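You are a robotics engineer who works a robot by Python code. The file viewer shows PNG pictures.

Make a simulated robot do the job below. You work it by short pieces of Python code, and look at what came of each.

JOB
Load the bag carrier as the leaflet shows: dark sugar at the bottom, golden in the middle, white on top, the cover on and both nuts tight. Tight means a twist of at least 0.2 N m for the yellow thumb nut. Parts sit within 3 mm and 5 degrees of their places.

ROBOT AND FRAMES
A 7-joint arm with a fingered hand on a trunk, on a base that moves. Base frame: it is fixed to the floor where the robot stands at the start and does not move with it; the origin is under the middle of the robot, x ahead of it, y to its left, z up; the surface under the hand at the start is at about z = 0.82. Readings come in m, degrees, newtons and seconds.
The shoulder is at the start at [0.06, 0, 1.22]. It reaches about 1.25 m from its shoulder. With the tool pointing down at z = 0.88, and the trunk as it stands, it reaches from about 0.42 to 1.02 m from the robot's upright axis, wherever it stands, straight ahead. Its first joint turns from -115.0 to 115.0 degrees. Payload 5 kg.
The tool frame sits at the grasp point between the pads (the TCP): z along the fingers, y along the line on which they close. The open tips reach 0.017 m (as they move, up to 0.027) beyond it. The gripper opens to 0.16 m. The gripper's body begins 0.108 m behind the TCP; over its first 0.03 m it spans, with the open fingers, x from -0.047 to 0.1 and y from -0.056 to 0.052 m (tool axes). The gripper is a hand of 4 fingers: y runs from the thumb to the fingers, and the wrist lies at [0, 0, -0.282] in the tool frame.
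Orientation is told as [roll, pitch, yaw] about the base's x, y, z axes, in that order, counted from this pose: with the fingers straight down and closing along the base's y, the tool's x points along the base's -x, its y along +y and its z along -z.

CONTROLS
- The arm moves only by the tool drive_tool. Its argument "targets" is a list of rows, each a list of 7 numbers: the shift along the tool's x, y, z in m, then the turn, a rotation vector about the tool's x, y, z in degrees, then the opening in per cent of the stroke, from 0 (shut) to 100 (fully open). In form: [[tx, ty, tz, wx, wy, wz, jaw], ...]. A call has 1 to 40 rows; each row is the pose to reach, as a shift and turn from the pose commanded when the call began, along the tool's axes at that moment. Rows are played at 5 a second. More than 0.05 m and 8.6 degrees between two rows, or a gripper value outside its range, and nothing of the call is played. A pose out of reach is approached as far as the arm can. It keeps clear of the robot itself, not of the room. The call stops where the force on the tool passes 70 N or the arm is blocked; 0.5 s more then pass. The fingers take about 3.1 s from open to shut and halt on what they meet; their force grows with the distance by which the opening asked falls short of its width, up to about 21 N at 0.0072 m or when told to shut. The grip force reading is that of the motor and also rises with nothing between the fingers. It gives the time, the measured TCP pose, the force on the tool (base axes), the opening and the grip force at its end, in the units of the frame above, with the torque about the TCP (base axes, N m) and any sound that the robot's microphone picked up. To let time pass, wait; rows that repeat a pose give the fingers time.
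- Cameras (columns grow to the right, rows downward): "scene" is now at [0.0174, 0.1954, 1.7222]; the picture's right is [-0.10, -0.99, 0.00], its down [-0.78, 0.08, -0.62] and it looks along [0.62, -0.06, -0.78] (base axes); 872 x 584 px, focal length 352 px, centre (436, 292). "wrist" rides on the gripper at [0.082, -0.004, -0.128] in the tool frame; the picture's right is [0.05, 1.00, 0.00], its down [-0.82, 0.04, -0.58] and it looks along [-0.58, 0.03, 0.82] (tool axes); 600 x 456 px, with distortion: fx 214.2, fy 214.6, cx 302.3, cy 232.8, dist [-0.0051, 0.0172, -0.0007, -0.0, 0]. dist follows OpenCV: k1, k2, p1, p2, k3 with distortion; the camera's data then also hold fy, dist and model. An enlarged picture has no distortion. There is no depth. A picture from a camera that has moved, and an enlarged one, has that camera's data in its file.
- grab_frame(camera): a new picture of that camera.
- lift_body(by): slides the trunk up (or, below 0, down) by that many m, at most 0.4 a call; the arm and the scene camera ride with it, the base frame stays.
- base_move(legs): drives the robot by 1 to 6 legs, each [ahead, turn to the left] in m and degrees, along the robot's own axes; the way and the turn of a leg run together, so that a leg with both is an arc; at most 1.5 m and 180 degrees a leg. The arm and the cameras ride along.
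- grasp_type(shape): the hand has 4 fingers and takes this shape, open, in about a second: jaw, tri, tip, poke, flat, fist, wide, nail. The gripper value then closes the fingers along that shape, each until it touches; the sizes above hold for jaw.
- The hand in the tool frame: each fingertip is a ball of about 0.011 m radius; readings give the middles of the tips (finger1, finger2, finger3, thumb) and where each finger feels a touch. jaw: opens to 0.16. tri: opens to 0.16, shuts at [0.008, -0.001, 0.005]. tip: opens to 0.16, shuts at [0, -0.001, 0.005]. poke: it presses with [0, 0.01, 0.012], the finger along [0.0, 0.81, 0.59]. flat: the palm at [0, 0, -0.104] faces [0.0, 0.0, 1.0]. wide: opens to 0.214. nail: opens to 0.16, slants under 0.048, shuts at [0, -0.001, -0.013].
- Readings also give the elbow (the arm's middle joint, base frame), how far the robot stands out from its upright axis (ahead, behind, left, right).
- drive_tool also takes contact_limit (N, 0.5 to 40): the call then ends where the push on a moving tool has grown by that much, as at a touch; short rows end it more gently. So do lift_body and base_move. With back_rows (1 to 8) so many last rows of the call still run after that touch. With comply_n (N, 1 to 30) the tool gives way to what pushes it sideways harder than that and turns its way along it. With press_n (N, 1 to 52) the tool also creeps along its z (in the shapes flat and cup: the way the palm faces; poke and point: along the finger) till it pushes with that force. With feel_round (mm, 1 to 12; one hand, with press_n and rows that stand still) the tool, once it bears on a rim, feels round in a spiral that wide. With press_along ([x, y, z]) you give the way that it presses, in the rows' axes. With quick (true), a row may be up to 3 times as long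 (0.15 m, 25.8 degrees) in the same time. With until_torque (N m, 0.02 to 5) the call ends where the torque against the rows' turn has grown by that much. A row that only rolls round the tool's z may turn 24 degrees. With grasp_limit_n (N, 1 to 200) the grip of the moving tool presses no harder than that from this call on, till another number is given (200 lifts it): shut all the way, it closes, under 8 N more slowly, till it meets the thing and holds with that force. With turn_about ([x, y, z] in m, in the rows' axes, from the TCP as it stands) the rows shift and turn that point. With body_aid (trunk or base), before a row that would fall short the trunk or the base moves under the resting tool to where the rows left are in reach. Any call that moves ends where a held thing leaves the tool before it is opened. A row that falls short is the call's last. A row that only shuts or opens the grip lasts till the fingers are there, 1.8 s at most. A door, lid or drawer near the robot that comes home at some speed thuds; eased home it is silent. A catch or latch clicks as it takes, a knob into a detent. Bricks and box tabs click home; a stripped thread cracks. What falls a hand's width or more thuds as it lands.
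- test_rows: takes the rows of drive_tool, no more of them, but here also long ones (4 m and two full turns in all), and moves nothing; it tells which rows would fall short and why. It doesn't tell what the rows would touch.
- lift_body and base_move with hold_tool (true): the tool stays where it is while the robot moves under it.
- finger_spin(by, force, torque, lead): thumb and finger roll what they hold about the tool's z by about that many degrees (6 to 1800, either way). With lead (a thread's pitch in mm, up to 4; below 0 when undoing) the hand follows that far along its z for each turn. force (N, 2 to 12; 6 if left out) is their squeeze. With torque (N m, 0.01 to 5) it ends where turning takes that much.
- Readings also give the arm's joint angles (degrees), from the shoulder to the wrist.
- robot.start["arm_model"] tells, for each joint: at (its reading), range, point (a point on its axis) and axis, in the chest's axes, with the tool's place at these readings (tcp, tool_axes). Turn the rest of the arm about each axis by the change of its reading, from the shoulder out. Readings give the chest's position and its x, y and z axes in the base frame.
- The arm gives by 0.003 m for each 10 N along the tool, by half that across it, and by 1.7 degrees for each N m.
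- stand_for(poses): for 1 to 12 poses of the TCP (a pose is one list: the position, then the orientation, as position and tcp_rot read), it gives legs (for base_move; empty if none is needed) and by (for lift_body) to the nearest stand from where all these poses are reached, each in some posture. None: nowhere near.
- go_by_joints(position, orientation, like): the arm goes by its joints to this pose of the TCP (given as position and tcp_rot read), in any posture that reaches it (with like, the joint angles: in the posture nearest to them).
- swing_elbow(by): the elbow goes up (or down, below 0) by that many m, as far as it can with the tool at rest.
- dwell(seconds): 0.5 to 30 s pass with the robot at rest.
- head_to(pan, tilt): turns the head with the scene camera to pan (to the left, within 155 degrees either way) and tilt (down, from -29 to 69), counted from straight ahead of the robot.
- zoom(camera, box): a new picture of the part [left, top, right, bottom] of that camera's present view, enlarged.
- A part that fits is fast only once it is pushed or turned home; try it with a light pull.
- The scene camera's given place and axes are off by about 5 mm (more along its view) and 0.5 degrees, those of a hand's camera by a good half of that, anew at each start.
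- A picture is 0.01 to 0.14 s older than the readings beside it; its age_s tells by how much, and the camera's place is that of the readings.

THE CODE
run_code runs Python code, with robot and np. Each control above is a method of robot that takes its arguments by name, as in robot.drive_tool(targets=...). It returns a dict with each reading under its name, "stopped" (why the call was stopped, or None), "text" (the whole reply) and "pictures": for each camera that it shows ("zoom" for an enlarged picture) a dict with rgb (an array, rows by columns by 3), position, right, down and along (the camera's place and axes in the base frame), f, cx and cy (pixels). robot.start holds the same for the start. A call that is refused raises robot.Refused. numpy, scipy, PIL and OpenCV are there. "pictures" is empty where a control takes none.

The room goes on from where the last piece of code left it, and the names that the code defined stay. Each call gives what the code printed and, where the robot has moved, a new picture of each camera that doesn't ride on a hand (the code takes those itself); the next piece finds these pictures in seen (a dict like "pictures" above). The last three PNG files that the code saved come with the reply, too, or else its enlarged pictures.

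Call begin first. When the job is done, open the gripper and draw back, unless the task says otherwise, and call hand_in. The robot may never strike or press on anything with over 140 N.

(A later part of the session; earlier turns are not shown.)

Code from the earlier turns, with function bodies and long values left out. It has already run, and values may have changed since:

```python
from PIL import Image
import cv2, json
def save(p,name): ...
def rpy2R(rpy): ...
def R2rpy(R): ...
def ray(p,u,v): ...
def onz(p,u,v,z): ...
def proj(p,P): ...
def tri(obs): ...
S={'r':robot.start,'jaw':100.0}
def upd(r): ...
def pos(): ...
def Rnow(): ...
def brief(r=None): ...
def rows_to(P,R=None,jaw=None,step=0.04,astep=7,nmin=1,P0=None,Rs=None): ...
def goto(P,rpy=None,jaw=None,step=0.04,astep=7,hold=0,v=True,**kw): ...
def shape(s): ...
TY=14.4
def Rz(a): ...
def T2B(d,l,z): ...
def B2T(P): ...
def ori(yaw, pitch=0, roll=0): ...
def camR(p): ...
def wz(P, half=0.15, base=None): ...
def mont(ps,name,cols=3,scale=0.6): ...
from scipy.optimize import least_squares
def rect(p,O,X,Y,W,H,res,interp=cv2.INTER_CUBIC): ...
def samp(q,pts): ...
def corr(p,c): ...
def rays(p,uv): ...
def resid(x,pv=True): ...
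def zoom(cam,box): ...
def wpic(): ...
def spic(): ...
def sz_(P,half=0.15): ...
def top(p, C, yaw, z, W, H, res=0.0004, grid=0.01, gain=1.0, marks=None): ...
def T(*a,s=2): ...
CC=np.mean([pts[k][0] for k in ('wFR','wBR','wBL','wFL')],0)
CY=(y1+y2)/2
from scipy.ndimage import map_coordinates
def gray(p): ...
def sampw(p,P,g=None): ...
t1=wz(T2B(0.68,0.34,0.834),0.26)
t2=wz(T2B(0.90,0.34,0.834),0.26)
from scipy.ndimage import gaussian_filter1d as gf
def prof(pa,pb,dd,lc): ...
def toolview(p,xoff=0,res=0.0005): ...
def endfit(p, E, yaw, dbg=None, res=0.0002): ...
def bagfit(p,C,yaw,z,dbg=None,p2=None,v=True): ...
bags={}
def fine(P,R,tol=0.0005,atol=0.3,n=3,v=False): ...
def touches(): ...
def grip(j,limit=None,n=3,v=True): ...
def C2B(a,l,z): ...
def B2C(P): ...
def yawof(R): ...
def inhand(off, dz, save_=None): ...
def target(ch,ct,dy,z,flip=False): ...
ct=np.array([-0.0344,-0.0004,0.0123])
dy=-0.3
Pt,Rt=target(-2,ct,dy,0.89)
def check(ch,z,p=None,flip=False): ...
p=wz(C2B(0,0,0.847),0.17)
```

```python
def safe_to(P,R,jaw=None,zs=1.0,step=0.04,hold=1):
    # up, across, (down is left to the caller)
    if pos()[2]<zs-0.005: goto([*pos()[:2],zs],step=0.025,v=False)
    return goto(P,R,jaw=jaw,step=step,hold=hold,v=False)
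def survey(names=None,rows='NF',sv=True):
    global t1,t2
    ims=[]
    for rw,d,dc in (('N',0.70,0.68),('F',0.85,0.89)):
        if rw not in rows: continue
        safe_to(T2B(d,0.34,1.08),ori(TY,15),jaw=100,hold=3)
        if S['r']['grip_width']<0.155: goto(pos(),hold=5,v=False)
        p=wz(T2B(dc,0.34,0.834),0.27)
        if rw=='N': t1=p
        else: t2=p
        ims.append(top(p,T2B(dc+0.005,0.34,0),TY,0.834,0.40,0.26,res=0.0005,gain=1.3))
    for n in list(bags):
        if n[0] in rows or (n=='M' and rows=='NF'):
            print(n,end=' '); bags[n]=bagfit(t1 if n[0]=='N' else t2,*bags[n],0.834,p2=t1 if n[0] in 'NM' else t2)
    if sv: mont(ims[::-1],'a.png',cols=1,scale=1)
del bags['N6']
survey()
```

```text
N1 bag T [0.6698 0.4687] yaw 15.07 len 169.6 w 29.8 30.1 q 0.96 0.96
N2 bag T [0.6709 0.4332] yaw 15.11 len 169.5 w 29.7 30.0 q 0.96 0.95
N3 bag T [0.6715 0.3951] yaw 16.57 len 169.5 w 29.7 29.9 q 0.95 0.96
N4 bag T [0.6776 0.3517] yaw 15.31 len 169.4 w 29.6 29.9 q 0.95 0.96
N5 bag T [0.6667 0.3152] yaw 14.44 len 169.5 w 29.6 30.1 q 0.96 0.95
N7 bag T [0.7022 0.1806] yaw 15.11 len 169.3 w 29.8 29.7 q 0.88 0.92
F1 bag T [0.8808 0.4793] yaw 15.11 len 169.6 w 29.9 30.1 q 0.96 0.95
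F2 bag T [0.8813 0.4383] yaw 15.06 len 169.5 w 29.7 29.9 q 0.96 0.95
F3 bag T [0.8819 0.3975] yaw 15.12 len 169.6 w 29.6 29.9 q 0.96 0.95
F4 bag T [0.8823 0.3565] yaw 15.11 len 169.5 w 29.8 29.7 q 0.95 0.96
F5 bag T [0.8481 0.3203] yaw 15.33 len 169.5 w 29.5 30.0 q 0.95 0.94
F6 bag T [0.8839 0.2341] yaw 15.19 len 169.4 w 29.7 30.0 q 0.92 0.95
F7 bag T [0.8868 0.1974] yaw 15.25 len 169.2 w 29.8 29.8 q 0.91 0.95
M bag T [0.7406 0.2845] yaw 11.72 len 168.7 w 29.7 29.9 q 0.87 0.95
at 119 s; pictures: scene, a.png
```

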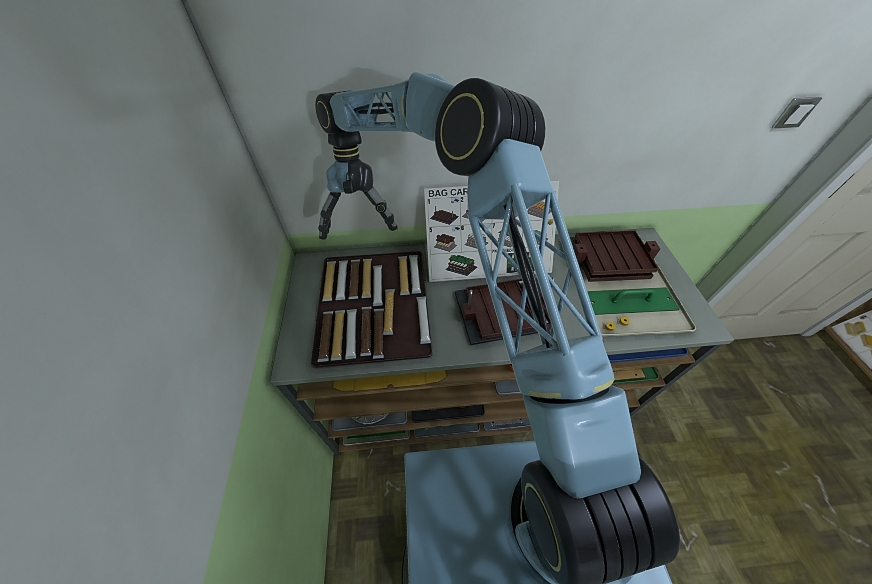

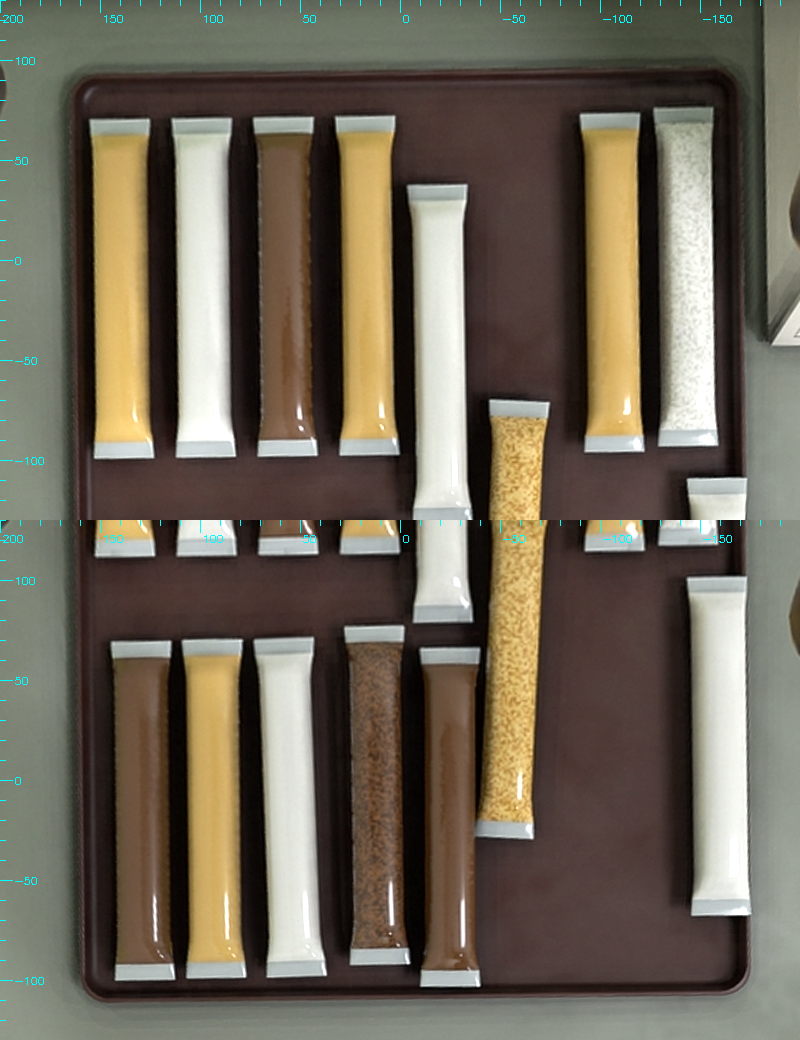

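```python
def push(d,l,dl,yaw=15.0,zmin=0.846,op=62,roll=-8,v=True,up=0.90):
    # three fingertips (middle ball) into the groove at table (d,l), slide by dl (left +)
    R=ori(yaw,0,roll); tip=np.array([0,op*0.0016/2+0.011,0.006])
    def tc(l_,z): return T2B(d,l_,z)-R@tip
    if pos()[2]>0.93 or abs(S['jaw']-op)>1:
        goto([*tc(l,0.93)[:2],max(0.93,min(pos()[2],1.0))],R,jaw=op,hold=2,v=False)
        while abs(S['r']['grip_width']-op*0.0016)>0.004: goto(pos(),hold=2,v=False)
    else: goto(tc(l,up),R,v=False)
    goto(tc(l,0.868),R,step=0.02,hold=2,v=False); fine(tc(l,0.868),R,tol=0.0008,n=1)
    r=upd(robot.drive_tool(targets=rows_to(tc(l,zmin),R,step=0.0025),contact_limit=2.0))
    b=pos()+Rnow()@tip; print('ball at',B2T(b),'F',r['wrist_force'],'touch',r.get('touch'))
    z=b[2]+(0.0007 if r['stopped'] else 0)
    r=upd(robot.drive_tool(targets=rows_to(tc(l+dl,z),R,step=0.004)+[],contact_limit=6.0))
    b=pos()+Rnow()@tip; print('ended at',B2T(b),'F',r['wrist_force'],r['stopped'])
    goto(tc(l+dl-np.sign(dl)*0.002,up),R,step=0.015,v=False)
push(0.735,0.2995,-0.045,yaw=14)
goto(pos()+[0,0,0.06],hold=1,v=False)
p=wz(T2B(0.72,0.29,0.834),0.2); save(p,'a.png')
```

```text
ball at [0.734  0.2987 0.8505] F [-0.9, -0.1, 0.2] touch [[0.0305, 0.0546, 0.0144], None, None, None]
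ended at [0.7347 0.2534 0.853 ] F [0.2, -0.1, 0.6] None
at 131 s; pictures: scene, a.png
```

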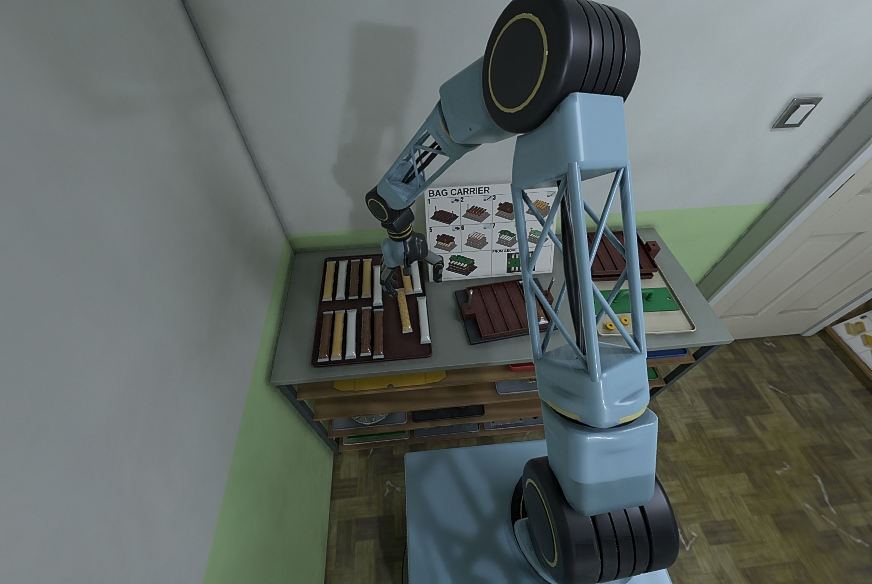

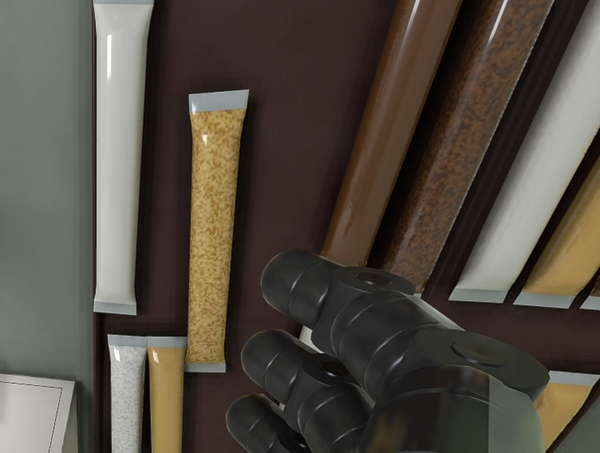

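```python
push(0.667,0.3335,-0.020,yaw=15)
def hover(n,off=0.036,Cg=None,yw=None,op=19):
    C,y=bags[n]
    if Cg is not None: C=Cg
    if yw is not None: y=yw
    G=C-Rz(y)[:,0]*off
    if pos()[2]<0.925: goto([*pos()[:2],0.93],step=0.02,v=False)
    if B2T(pos())[1]<0.17: safe_to([G[0],G[1],1.0],ori(y),jaw=op,hold=0)
    goto([G[0],G[1],0.93],ori(y),jaw=op,hold=2,v=False)
    while abs(S['r']['grip_width']-op*0.0016)>0.003: goto(pos(),hold=2,v=False)
    p=wz(C,0.17); bags[n]=bagfit(p,C,y,0.834); return p
p=hover('N5',Cg=T2B(0.667,0.297,0.834)); save(p,'a.png')
```

```text
ball at [0.6667 0.3344 0.8475] F [0.1, -0.5, 1.0] touch [None, [0.0, 0.0629, 0.0134], None, None]
ended at [0.6672 0.3138 0.8463] F [0.5, -0.4, -0.1] None
bag T [0.6649 0.2933] yaw 14.19 len 169.8 w 29.8 29.9 q 0.97 0.96
at 142 s; pictures: scene, a.png
```

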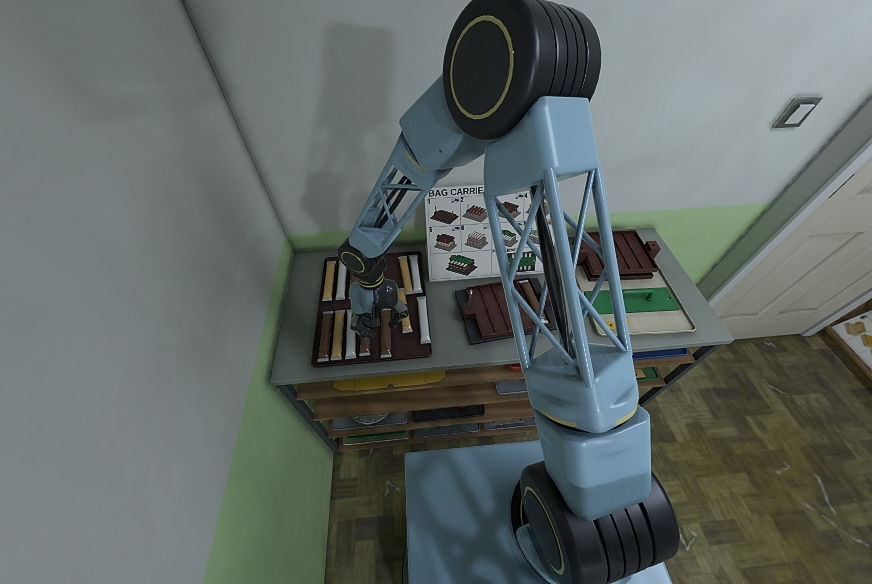

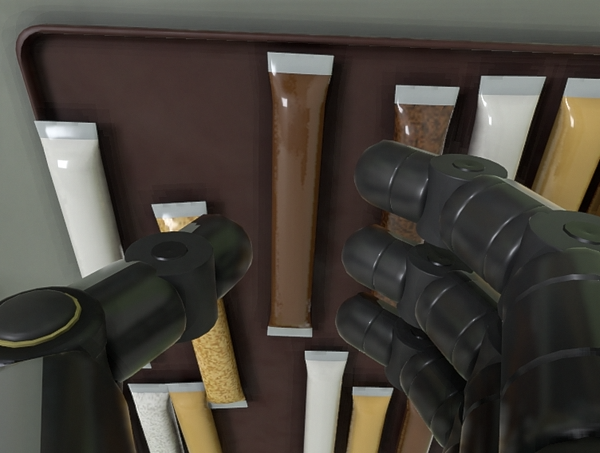

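```python
H={}
def pick(n,off=0.036,zg=0.8448,lim=3.0,zok=0.8475):
    C,y=bags[n]; G=C-Rz(y)[:,0]*off; R=ori(y)
    goto([G[0],G[1],0.868],R,step=0.02,hold=2,v=False); fine([G[0],G[1],0.868],R,tol=0.001,atol=0.5,n=1)
    r=upd(robot.drive_tool(targets=rows_to([G[0],G[1],zg],R,step=0.003)+[],contact_limit=lim))
    r=upd(robot.dwell(seconds=0.5))
    print('down: z',r['position'][2],'lat err %.1f'%((R.T@(pos()-G))[1]*1000),'F',r['wrist_force'],'touch',r.get('touch'))
    if pos()[2]>zok: print('TOO HIGH'); return False
    r=grip(0,6,n=4,v=False); print('grip w',r['grip_width'],r['finger_force'],r.get('touch'))
    dz=pos()[2]-0.834
    if not (0.017<r['grip_width']<0.026): print('BAD GRIP'); return False
    goto(pos()+[0,0,0.02],step=0.005,v=False); r=goto([*pos()[:2],0.90],step=0.02,hold=2,v=False)
    ct,dy,dbg=inhand(off,dz,'b.png'); H.update(ct=ct,dy=dy,n=n,dz=dz,off=off)
    if r['grip_width']<0.015 or abs(dy)>2 or abs(ct[1])>0.002 or abs(ct[0]+off)>0.003: print('CHECK'); return False
    del bags[n]; return True
ZS=[0.8475,0.8825,0.9175]
def place(ch,layer,flip=False,dzr=None):
    ct,dy=H['ct'],H['dy']; zs=ZS[layer]
    zr=zs+(dzr if dzr else 0.026)
    goto([*pos()[:2],1.0],step=0.025,v=False)
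    Pt,Rt=target(ch,ct,dy,1.0,flip)
    if flip:
        Pm=C2B(-0.01,0.10,1.0); goto(Pm,step=0.03,v=False)
        goto(Pm,ori(-70),astep=8,v=False); goto(Pt,Rt,astep=8,step=0.03,v=False)
    else: goto(Pt,Rt,step=0.03,v=False)
    if S['r']['grip_width']<0.015: print('LOST'); return False
    Pt[2]=zr+0.02; r=goto(Pt,Rt,step=0.01,contact_limit=4,v=False)
    if r['stopped']: return False
    Pt[2]=zr+0.008; goto(Pt,Rt,step=0.004,hold=2,v=False)
    Pt[2]=zr; r=upd(robot.drive_tool(targets=rows_to(Pt,Rt,step=0.003),contact_limit=2.5)); st=r['stopped']
    r=upd(robot.dwell(seconds=0.5))
    for i in range(3):
        e=B2C(pos()+Rnow()@ct); ey=(yawof(Rnow())+dy-CY+90)%180-90
        print('before release: along %.1f across %.1f yaw %.2f z %.4f'%(e[0]*1000,(e[1]-ch*0.0418)*1000,ey,pos()[2]),st)
        if st or (abs(e[0])<0.001 and abs(e[1]-ch*0.0418)<0.0009 and abs(ey)<0.6): break
        goto(Pt,Rt,hold=2,v=False)
    if st: brief(r); return False
    grip(18.5,n=3,v=False)
    goto(pos()+[0,0,0.02],step=0.005,contact_limit=4,v=False)
    r=goto([*pos()[:2],1.0],step=0.025,hold=2,v=False)
    if flip:
        Pm=C2B(-0.01,0.08,1.0); goto(Pm,ori(-70),astep=8,v=False); goto(C2B(0,ch*0.03,1.0),ori(CY),astep=8,hold=2,v=False)
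    p,dbg=check(ch,zs); save(p,'c.png'); return True
if pick('N5'): place(-1,0)
```

```text
down: z 0.8446 lat err -1.6 F [1.1, -0.2, 1.2] touch None
grip w 0.0211 6.2 [[0.0302, 0.0117, 0.0083], [-0.0004, 0.0121, 0.0077], [-0.0296, 0.0122, 0.0076], [0.0011, -0.0128, 0.0069]]
inhand centre(tool mm) [-38.2882   0.1739  11.2397] dyaw 0.43  far end dz -1.0  w 29.6 28.6 q 0.96 0.53
before release: along -0.6 across -0.4 yaw -0.18 z 0.8729 None
bag T [ 0.7217 -0.1213] yaw 21.33 len 170.4 w 29.9 30.0 q 0.89 0.96
channel -1 err along -3.0 across 0.7 yaw 0.33
at 168 s; pictures: scene, b.png, c.png
```

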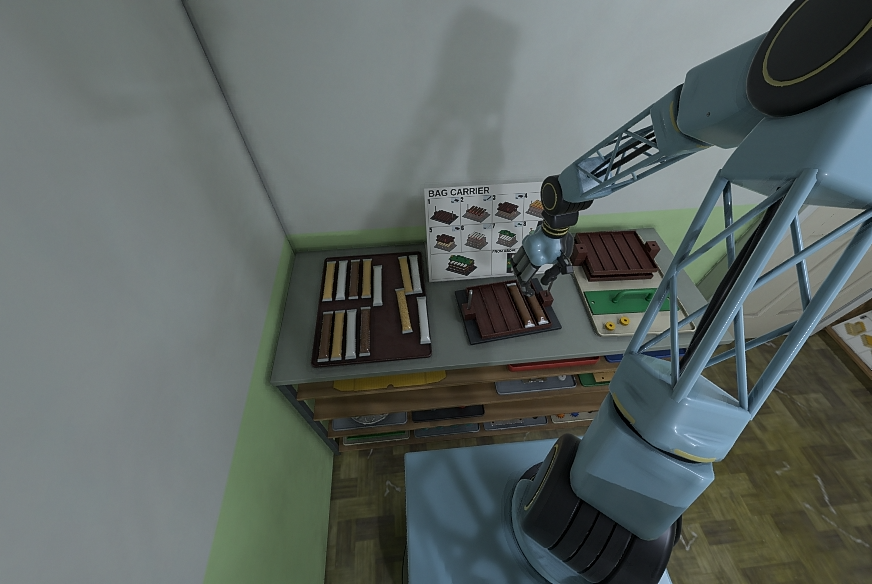

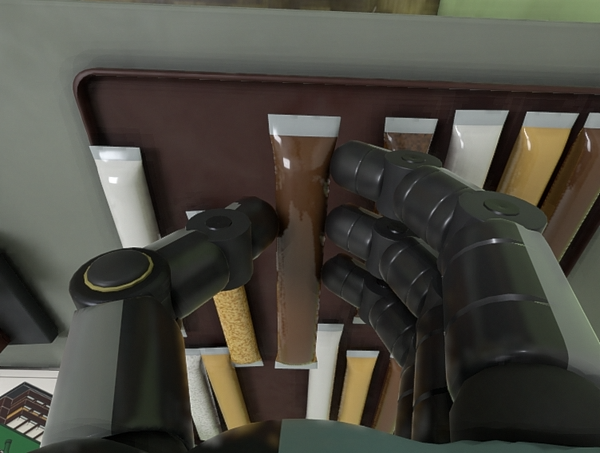

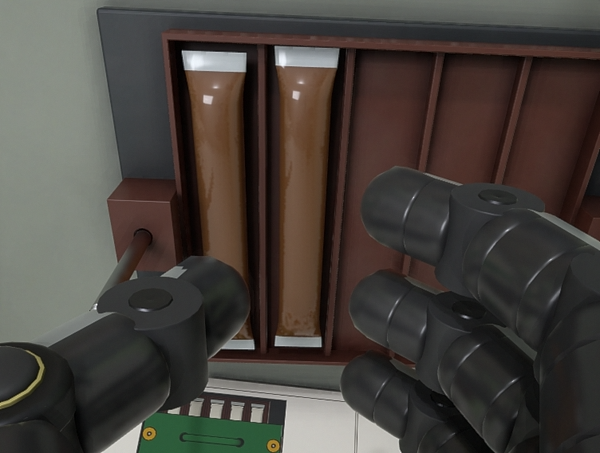

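```python
def nudge(ch,layer,da,dl=0.0,at=-0.025,l0=0.0,flip=False,look=True):
    zs=ZS[layer]; op=20; R=ori(CY-(180 if flip else 0),0,-15); tip=np.array([0,op*0.0016/2+0.011,0.006])
    tc=lambda a,l,z: C2B(a,ch*0.0418+l,z)-R@tip
    goto(tc(at,l0,0.99),R,jaw=op,hold=3,v=False)
    r=goto(tc(at,l0,zs+0.03),R,step=0.01,contact_limit=3,v=False)
    if r['stopped']: return
    r=upd(robot.drive_tool(targets=rows_to(tc(at,l0,zs+0.016),R,step=0.002),contact_limit=2.0))
    b=B2C(pos()+Rnow()@tip); print('ball',b,r['wrist_force'],r.get('touch'))
    dv=Rnow().T@(Rz(CY)@np.array([da,dl,0])); dn=Rnow().T@np.array([0,0,-1.])
    rows=[[0,0,0,0,0,0,op]]*2+[[*(dv*k/3),0,0,0,op] for k in (1,2,3,3,3)]
    r=upd(robot.drive_tool(targets=[[float(x) for x in rw] for rw in rows],press_n=2.5,press_along=[float(x) for x in dn]))
    print('moved',(B2C(pos()+Rnow()@tip)-b)*1000,r['wrist_force'],r.get('touch'))
    goto(pos()+[0,0,0.015],step=0.005,v=False); goto([*pos()[:2],1.0],step=0.025,v=False)
    if look:
        goto(C2B(0,ch*0.03,1.0),ori(CY,10),jaw=30,hold=3,v=False); p,_=check(ch,zs); save(p,'c.png')
nudge(-1,0,0.003)
```

```text
ball [-0.0242 -0.0414  0.87  ] [0.5, -0.3, 1.2] [None, None, [-0.0329, 0.0254, 0.0192], None]
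moved [ 2.9803 -0.3859  1.2   ] [-1.2, -0.1, 3.0] [[0.0284, 0.0245, 0.0182], [-0.001, 0.0243, 0.0195], [-0.031, 0.024, 0.019], None]
bag T [ 0.7213 -0.1232] yaw 21.37 len 169.5 w 29.7 29.9 q 0.94 0.96
channel -1 err along -3.6 across -1.1 yaw 0.36
at 181 s; pictures: scene, c.png
```

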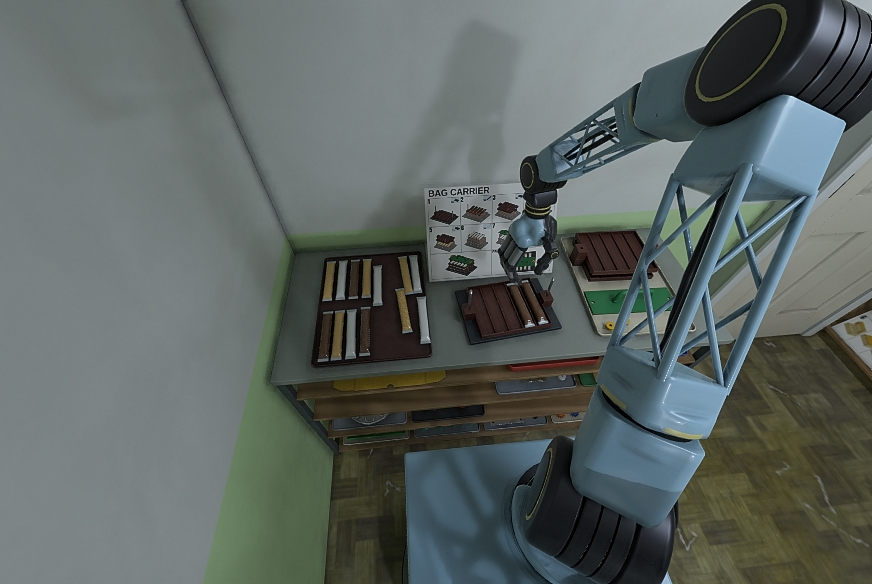

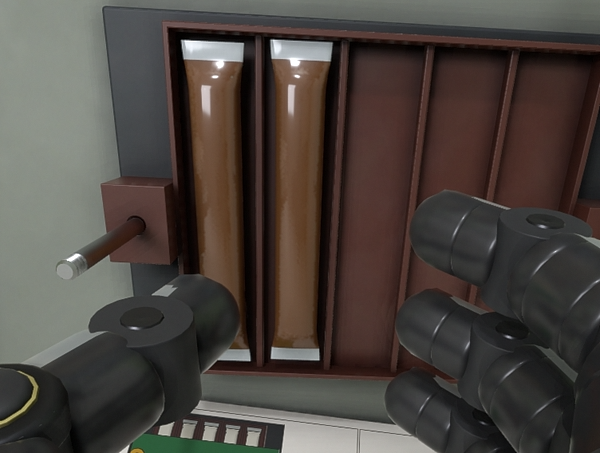

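```python
def overlay(p,segs,scale=2,col=(0,255,0)):
    im=cv2.resize(p['rgb'],None,fx=scale,fy=scale,interpolation=cv2.INTER_CUBIC)
    for A,B in segs:
        q=(proj(p,np.array([A,B]))+0.5)*scale-0.5
        cv2.line(im,tuple(int(round(v*16)) for v in q[0]),tuple(int(round(v*16)) for v in q[1]),col,1,cv2.LINE_AA,4)
    return im
def deckfit(p,layer,v=True):
    # outer top edges of the walls: offset of the deck in this picture (along, across, yaw)
    z=0.852+0.035*layer; g=cv2.GaussianBlur(p['rgb'][...,0].astype(np.float32),(0,0),0.7)
    def line(fn,ts,c):
        ss=np.arange(-0.006,0.006,0.0001)
        P=np.array([[fn(c+s,t) for t in ts] for s in ss]).reshape(-1,3); q=proj(p,P)
        pr=map_coordinates(g,[q[:,1],q[:,0]],order=1).reshape(len(ss),-1); pr=np.median(pr,1)
        return ss,pr
    out={}
    for k,(fn,ts,c) in dict(div1=(lambda s,t:C2B(t,s,z-0.005),np.arange(-0.08,0.08,0.002),-0.0627),div2=(lambda s,t:C2B(t,s,z-0.005),np.arange(-0.08,0.08,0.002),-0.0209),
                            front=(lambda s,t:C2B(s,t,z),np.arange(-0.1,0.1,0.002),-0.0905),back=(lambda s,t:C2B(s,t,z),np.arange(-0.1,0.1,0.002),0.0905)).items():
        ss,pr=line(fn,ts,c); out[k]=(ss,pr)
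    return out
def look(layer,chs):
    goto(C2B(0.035,0,1.03+0.03*layer),ori(CY,20),jaw=100,hold=3,v=False)
    while S['r']['grip_width']<0.155: goto(pos(),hold=2,v=False)
    p=wz(C2B(0,0,ZS[layer]),0.165)
    E={}
    for ch in chs:
        Cb,y=bagfit(p,C2B(0,ch*0.0418,0),CY,ZS[layer],v=False); e=B2C(Cb); E[ch]=(e[0],e[1]-ch*0.0418,y-CY)
        print('channel %2d along %.1f across %.1f yaw %.2f'%(ch,e[0]*1000,(e[1]-ch*0.0418)*1000,y-CY))
    z=0.852+0.035*layer; segs=[]
    for a_,l_ in ((0.092,0.107),):
        c4=[C2B(sa*a_,sl*l_,z) for sa,sl in ((1,1),(1,-1),(-1,-1),(-1,1))]; segs+=[(c4[i],c4[(i+1)%4]) for i in range(4)]
    for ch in range(-2,3):
        c4=[C2B(sa*0.085,ch*0.0418+sl*0.015,ZS[layer]) for sa,sl in ((1,1),(1,-1),(-1,-1),(-1,1))]; segs+=[(c4[i],c4[(i+1)%4]) for i in range(4)]
    Image.fromarray(overlay(p,segs)).save('c.png'); return p,E
p,E=look(0,[-2,-1]); print(B2C(p['position']))
```

```text
channel -2 along -0.1 across -0.9 yaw 0.46
channel -1 along -2.3 across -0.2 yaw 0.38
[ 0.0025 -0.0013  1.1826]
at 184 s; pictures: scene, c.png
```

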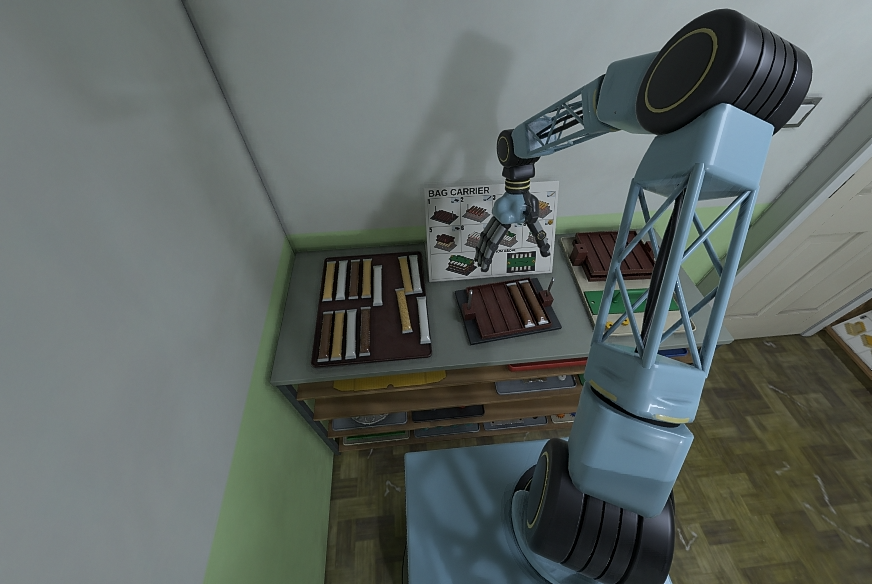

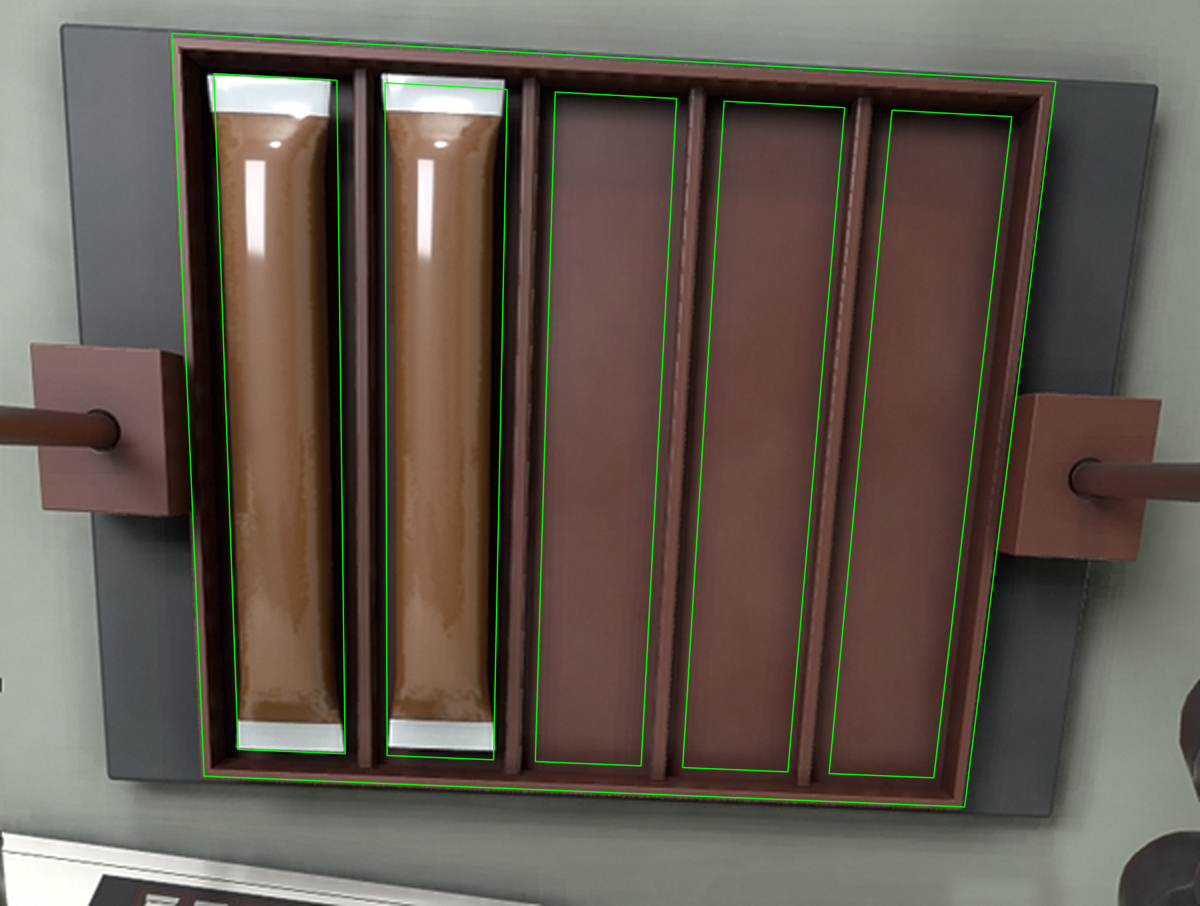

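```python
def nudge(ch,layer,da,at=-0.025,l0=0.0,a0=0.0,flip=False,f=2.0):
    zs=ZS[layer]; op=20; R=ori(CY-(180 if flip else 0),0,-15); tip=np.array([0,op*0.0016/2+0.011,0.006]); sg=-1 if flip else 1
    tc=lambda a,l,z: C2B(a,ch*0.0418+l,z)-R@tip
    goto(tc(at,l0,0.99),R,jaw=op,hold=3,v=False)
    while abs(S['r']['grip_width']-op*0.0016)>0.003: goto(pos(),hold=2,v=False)
    r=goto(tc(at,l0,zs+0.03),R,step=0.01,contact_limit=3,v=False)
    if r['stopped']: return
    def end():
        E=C2B(a0-sg*0.085,ch*0.0418,zs); p=wz(E,0.06); P,w,q=endfit(p,E,CY+(0 if flip else 180)); return B2C(P)[0],q,p
    upd(robot.dwell(seconds=0.5))
    e0,q,p=end(); print('end0 %.1f q %.2f'%(e0*1000,q))
    r=upd(robot.drive_tool(targets=rows_to(tc(at,l0,zs+0.016),R,step=0.002),contact_limit=2.0))
    b=B2C(pos()+Rnow()@tip)
    dn=Rnow().T@np.array([0,0,-1.]); st=da
    for it in range(7):
        dv=Rnow().T@(Rz(CY)@np.array([st,0,0]))
        rows=[[0,0,0,0,0,0,op]]*(2 if it==0 else 0)+[[*(dv*k/3),0,0,0,op] for k in (1,2,3,3,3)]
        r=upd(robot.drive_tool(targets=[[float(x) for x in rw] for rw in rows],press_n=f,press_along=[float(x) for x in dn]))
        e,q,p=end(); print('hand',(B2C(pos()+Rnow()@tip)-b)*1000,r['wrist_force'],'bag moved %.1f q %.2f'%((e-e0)*1000,q))
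        rem=da-(e-e0)
        if rem*np.sign(da)<0.0006: break
        st=np.sign(da)*max(0.0012,abs(rem))
    save(p,'b.png')
    goto(pos()+[0,0,0.015],step=0.004,v=False); goto([*pos()[:2],1.0],step=0.025,v=False)
nudge(-1,0,0.0027,a0=-0.0025)
p,E=look(0,[-2,-1])
```

```text
end0 -88.1 q 0.94
hand [ 3.5526 -1.3627 -1.443 ] [0.2, -0.7, 4.3] bag moved 1.3 q 0.95
hand [ 5.0246 -1.7136 -1.043 ] [-0.1, 0.6, 2.7] bag moved 3.1 q 0.95
channel -2 along -0.7 across -0.1 yaw 0.49
channel -1 along -1.8 across 0.4 yaw 0.43
at 202 s; pictures: scene, b.png, c.png
```

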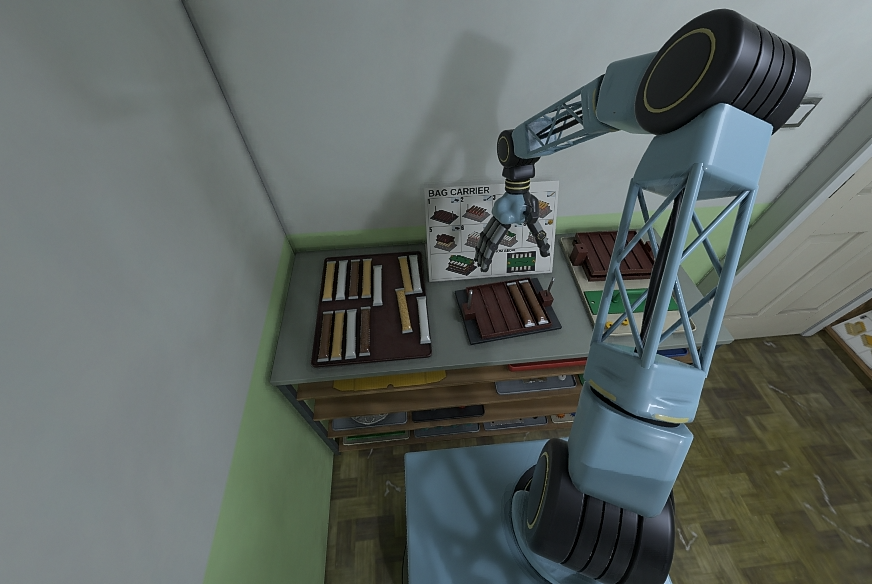

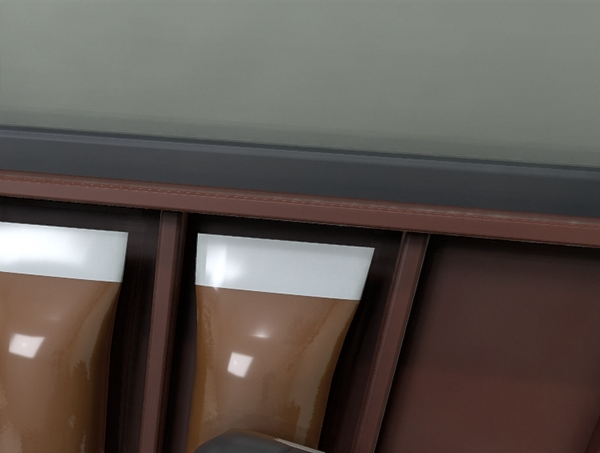

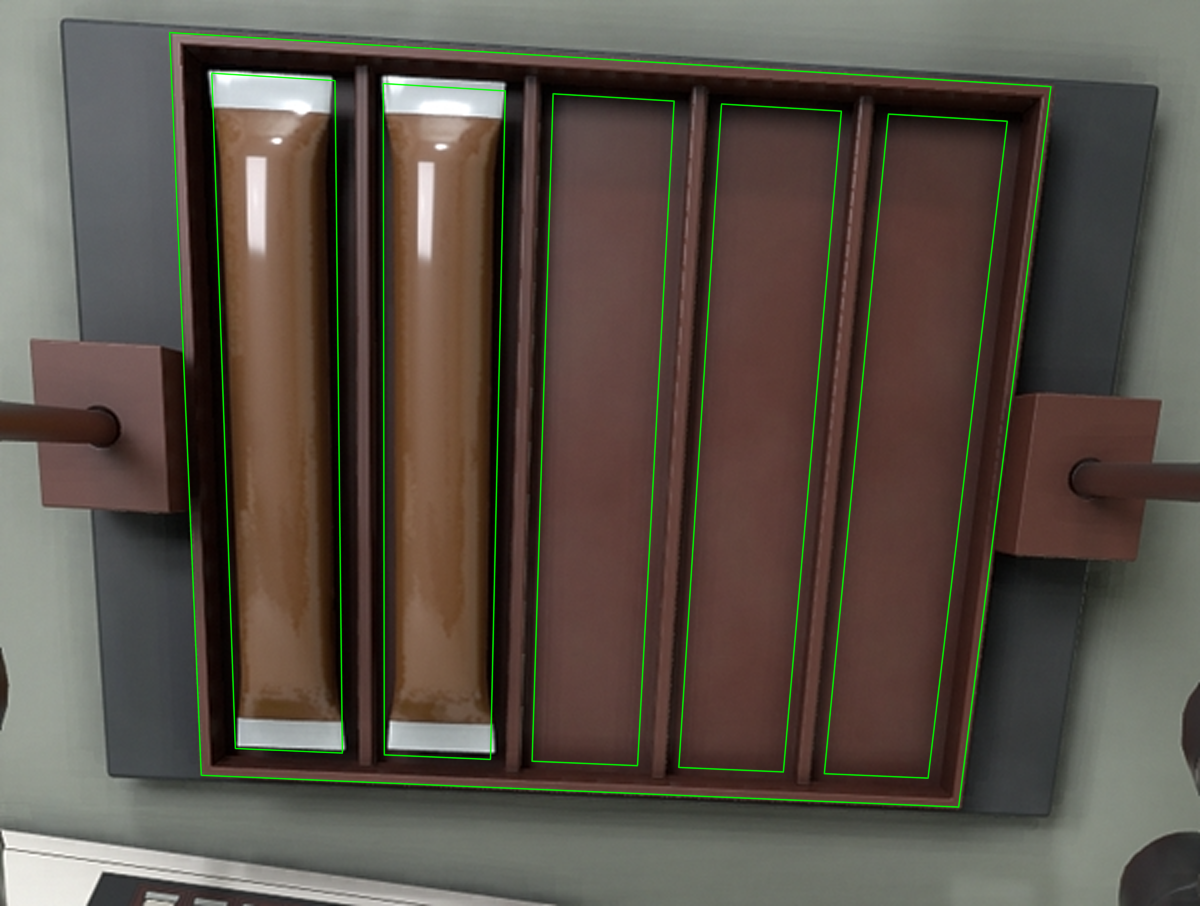

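```python
def deckfit(p,layer):
    z=0.852+0.035*layer; g=cv2.GaussianBlur(p['rgb'][...,0].astype(np.float32),(0,0),0.6)
    ss=np.arange(-0.003,0.003,0.0001)
    def edge(fn,ts,c):
        sg=np.sign(c)
        P=np.array([[fn(c+sg*s,t) for t in ts] for s in ss]).reshape(-1,3); q=proj(p,P)
        pr=map_coordinates(g,[q[:,1],q[:,0]],order=1).reshape(len(ss),-1).mean(1)
        d=np.gradient(gf(pr,1.5)); k=np.argmax(d); w=np.clip(d-0.5*d[k],0,None)*(abs(np.arange(len(d))-k)<8)
        return c+sg*(ss*w).sum()/w.sum()
    A=lambda s,t:C2B(s,t,z); Lf=lambda s,t:C2B(t,s,z)
    f=[edge(A,np.arange(t-0.02,t+0.02,0.001),-0.089) for t in (-0.07,0.07)]; b=[edge(A,np.arange(t-0.02,t+0.02,0.001),0.089) for t in (-0.07,0.07)]
    r_=[edge(Lf,np.arange(t-0.02,t+0.02,0.001),-0.104) for t in (-0.055,0.055)]; l_=[edge(Lf,np.arange(t-0.02,t+0.02,0.001),0.104) for t in (-0.055,0.055)]
    a=np.mean(f+b); l=np.mean(r_+l_)
    th=(-(f[1]-f[0]+b[1]-b[0])/0.28+(r_[1]-r_[0]+l_[1]-l_[0])/0.22)/2
    print('deck: along %.1f across %.1f yaw %.2f inner %.1f x %.1f'%(a*1000,l*1000,np.degrees(th),(np.mean(b)-np.mean(f))*1000,(np.mean(l_)-np.mean(r_))*1000))
    return a,l,th
def rel(p,layer,chs):
    a,l,th=deckfit(p,layer); E={}
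    for ch in chs:
        Cb,y=bagfit(p,C2B(0,ch*0.0418,0),CY,ZS[layer],v=False); e=B2C(Cb)
        E[ch]=(e[0]-a+th*ch*0.0418,e[1]-ch*0.0418-l,y-CY-np.degrees(th))
        print('  channel %2d vs deck: along %.1f across %.1f yaw %.2f'%(ch,E[ch][0]*1000,E[ch][1]*1000,E[ch][2]))
    return E
def look(layer,chs):
    safe_to(C2B(0.035,0,1.03+0.03*layer),ori(CY,20),jaw=100,hold=3)
    while S['r']['grip_width']<0.155: goto(pos(),hold=2,v=False)
    p=wz(C2B(0,0,ZS[layer]),0.165); save(p,'c.png'); return p,rel(p,layer,chs)
rel(p,0,[-2,-1])
safe_to(T2B(0.68,0.3,1.0),ori(15,0,-8),jaw=62)
push(0.675,0.3735,-0.020,yaw=15.3)
p=hover('N4',Cg=T2B(0.677,0.335,0.834),off=0.0); save(p,'a.png')
```

```text
deck: along -0.2 across 0.3 yaw -0.01 inner 179.3 x 209.3
  channel -2 vs deck: along -0.6 across -0.4 yaw 0.50
  channel -1 vs deck: along -1.6 across 0.1 yaw 0.44
ball at [0.6752 0.3742 0.8468] F [0.2, 0.1, 2.2] touch [[0.03, 0.0546, 0.0127], [-0.0012, 0.0549, 0.014], [-0.0296, 0.0546, 0.0147], None]
ended at [0.6757 0.3519 0.8471] F [-1.7, 0.7, 0.8] None
bag T [0.6787 0.3319] yaw 15.02 len 170.5 w 29.8 30.0 q 0.97 0.94
at 217 s; pictures: scene, a.png
```

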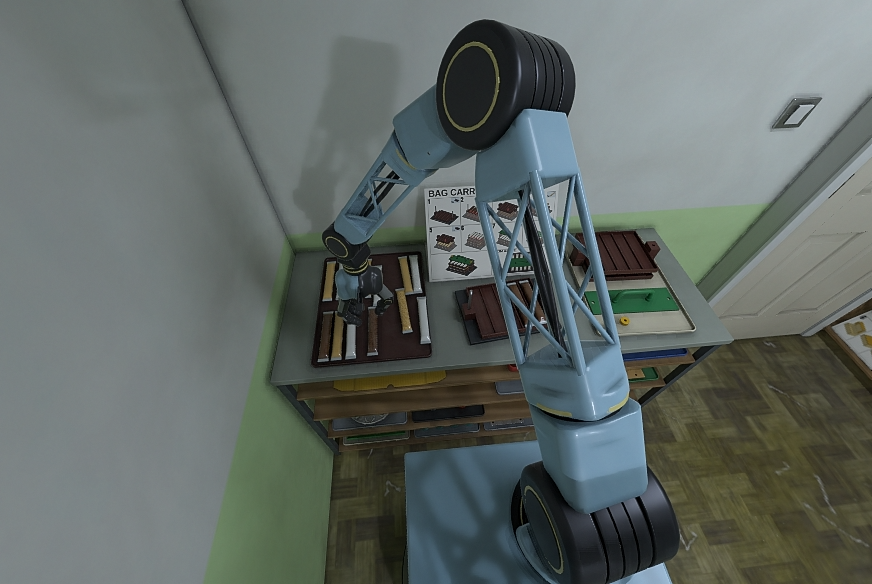

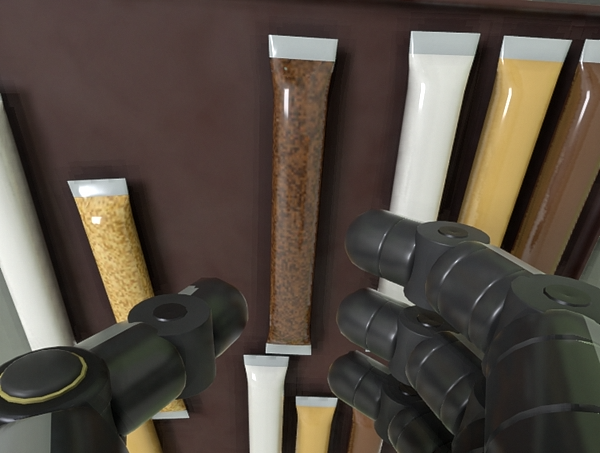

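```python
def wzb(Ps,m=25):
    b=wpic(); q=proj(b,np.array(Ps)); lo=q.min(0)-m; hi=q.max(0)+m; c=(lo+hi)/2
    hw=min(300,max(50,(hi[0]-lo[0])/2,(hi[1]-lo[1])/2*600/456)); hh=hw*456/600
    u=np.clip(c[0],hw,600-hw); v=np.clip(c[1],hh,456-hh)
    return zoom('wrist',[u-hw,v-hh,u+hw,v+hh])
def inhand(off,dz,save_=None):
    R=Rnow();P=pos(); C=P-R[:,0]*off+R[:,2]*dz; yw=yawof(R); D=Rz(yw)[:,0]
    p=wzb([C+D*0.085,C-D*0.085]); dbg=[]
    z=P[2]-dz
    N,wn,mn=endfit(p,np.array([*(C-D*0.085)[:2],z]),yw+180,dbg); N,wn,mn=endfit(p,N,yw+180)
    F,wf,mf=endfit(p,np.array([*(N+D*0.17)[:2],z]),yw,dbg)
    o=p['position']; dF=F-o
    t=least_squares(lambda t:np.linalg.norm(o+dF*t[0]-N)-0.17,[1.0]).x[0]; F2=o+dF*t
    Cc=(N+F2)/2; y=np.degrees(np.arctan2(*(F2-N)[[1,0]]))
    ct=R.T@(Cc-P); dy=(y-yw+180)%360-180
    print('inhand centre(tool mm)',ct*1000,'dyaw %.2f  far end dz %.1f  w %.1f %.1f q %.2f %.2f'%(dy,(F2[2]-N[2])*1000,wn*1000,wf*1000,mn,mf))
    if mf<0.7 or abs(wf-0.03)>0.0015:
        n_=R.T@(N-P); dy=0.0; ct=np.array([n_[0]-0.085,n_[1]*0.5-0.0001,n_[2]]); print('  far end doubtful: using near end only',ct*1000)
    if save_: save(p,save_)
    return ct,dy,dbg
if pick('N4',off=0.0): 
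    if place(0,0): p,E=look(0,[-2,-1,0])
```

```text
down: z 0.8454 lat err -0.2 F [0.5, -0.3, 0.1] touch None
grip w 0.0218 6.3 [[0.0301, 0.0134, 0.0084], [0.0006, 0.0126, 0.0078], [-0.0301, 0.0117, 0.0074], [0.0001, -0.0131, 0.0073]]
inhand centre(tool mm) [ 1.2648 -0.2798 11.2791] dyaw -1.39  far end dz 0.6  w 29.8 32.1 q 0.96 0.49
  far end doubtful: using near end only [ 1.2393  0.789  11.6031]
before release: along 0.1 across 0.5 yaw 0.10 z 0.8739 None
bag T [ 0.7216 -0.0818] yaw 21.90 len 170.5 w 29.9 30.1 q 0.97 0.96
channel 0 err along 1.5 across -1.8 yaw 0.90
deck: along 0.3 across -0.2 yaw -0.04 inner 179.0 x 208.9
  channel -2 vs deck: along -0.6 across -0.3 yaw 0.47
  channel -1 vs deck: along -1.6 across 0.1 yaw 0.41
  channel  0 vs deck: along 0.3 across -1.1 yaw 0.87
at 244 s; pictures: scene, b.png, c.png
```

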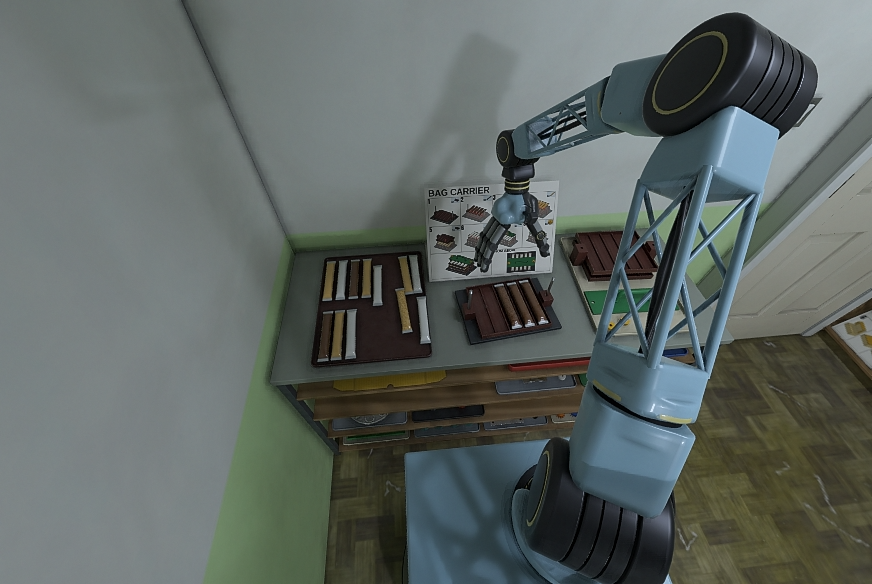

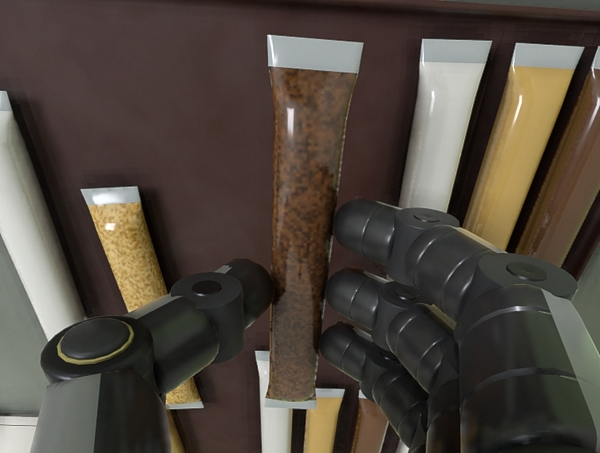

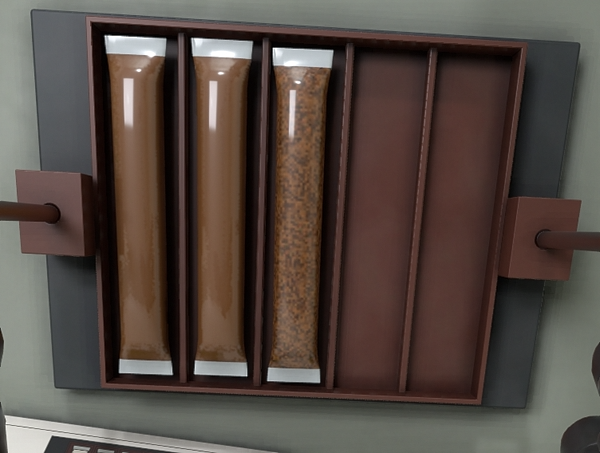

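```python
safe_to(T2B(0.68,0.35,1.0),ori(15,0,-8),jaw=62)
push(0.671,0.414,-0.075,yaw=15.5)
push(0.671,0.451,-0.052,yaw=15.1)
push(0.670,0.489,-0.022,yaw=15.1)
p=hover('N1',Cg=T2B(0.670,0.448,0.834),off=0.0); save(p,'a.png')
```

```text
ball at [0.6695 0.4135 0.846 ] F [-0.1, -0.2, -0.6] touch None
ended at [0.6704 0.3387 0.848 ] F [0.6, -0.2, 0.0] None
ball at [0.6739 0.4501 0.8492] F [0.5, 0.2, 0.9] touch [None, [-0.0001, 0.0548, 0.0145], None, None]
ended at [0.6694 0.3983 0.8513] F [0.2, -0.2, 0.4] None
ball at [0.6702 0.4871 0.8466] F [-0.9, -1.1, 0.4] touch None
ended at [0.671  0.4675 0.8487] F [0.8, -0.7, 1.0] None
bag T [0.6702 0.4507] yaw 14.81 len 170.1 w 29.7 30.0 q 0.97 0.96
at 279 s; pictures: scene, a.png
```

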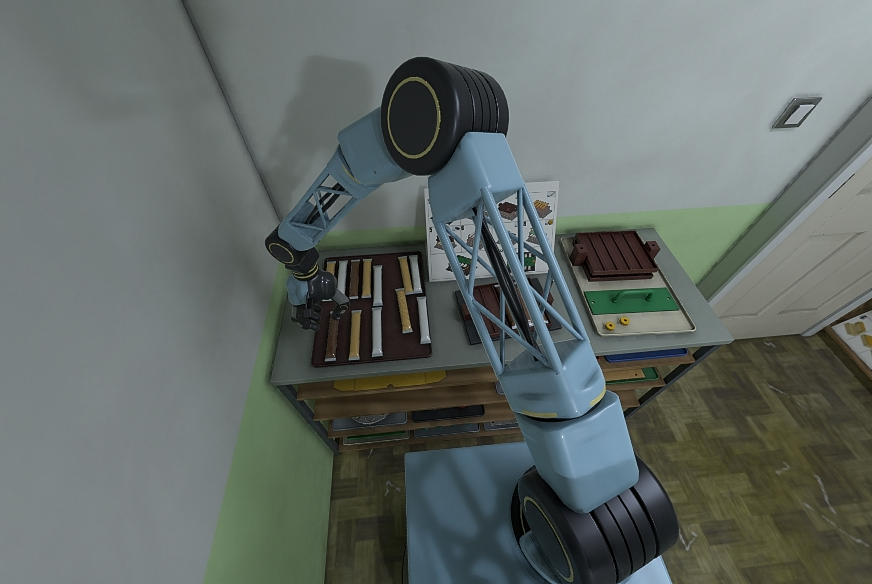

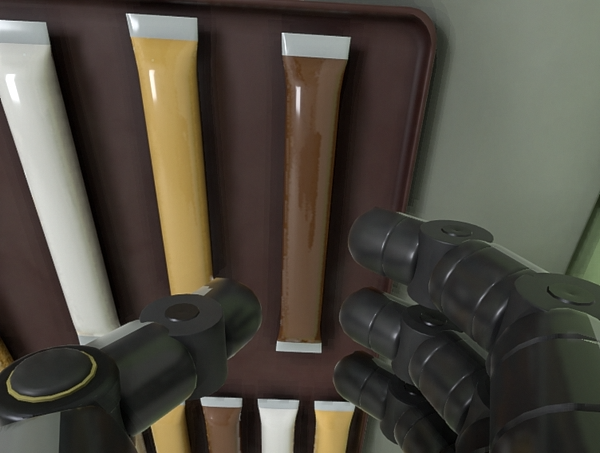

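```python
bags['N2']=(T2B(0.670,0.381,0.834),15.1); bags['N3']=(T2B(0.670,0.320,0.834),15.1)
if pick('N1',off=0.0): 
    if place(1,0): p,E=look(0,[-2,-1,0,1])
```

```text
down: z 0.8447 lat err -0.5 F [0.4, 0.0, -0.1] touch None
grip w 0.0235 6.2 [[0.0298, 0.0123, 0.0082], [-0.0002, 0.0129, 0.0074], [-0.0301, 0.0129, 0.0081], [0.0006, -0.0132, 0.006]]
inhand centre(tool mm) [-1.3454 -3.1789  9.8972] dyaw -1.52  far end dz 1.6  w 29.9 30.9 q 0.97 0.43
  far end doubtful: using near end only [-1.3805 -0.5633 10.8413]
before release: along -0.3 across -2.0 yaw -0.50 z 0.8725 None
before release: along 1.3 across 2.3 yaw -0.10 z 0.8733 None
before release: along -0.7 across -0.6 yaw 0.10 z 0.8752 None
bag T [ 0.7164 -0.0426] yaw 18.55 len 174.6 w 29.2 31.0 q 0.71 0.37
channel 1 err along 0.8 across -4.1 yaw -2.45
deck: along -0.5 across -0.5 yaw -0.05 inner 179.3 x 209.3
  channel -2 vs deck: along -0.6 across -0.4 yaw 0.47
  channel -1 vs deck: along -1.6 across 0.0 yaw 0.42
  channel  0 vs deck: along 0.3 across -1.1 yaw 0.86
  channel  1 vs deck: along -1.6 across -1.1 yaw -1.10
at 309 s; pictures: scene, b.png, c.png
```

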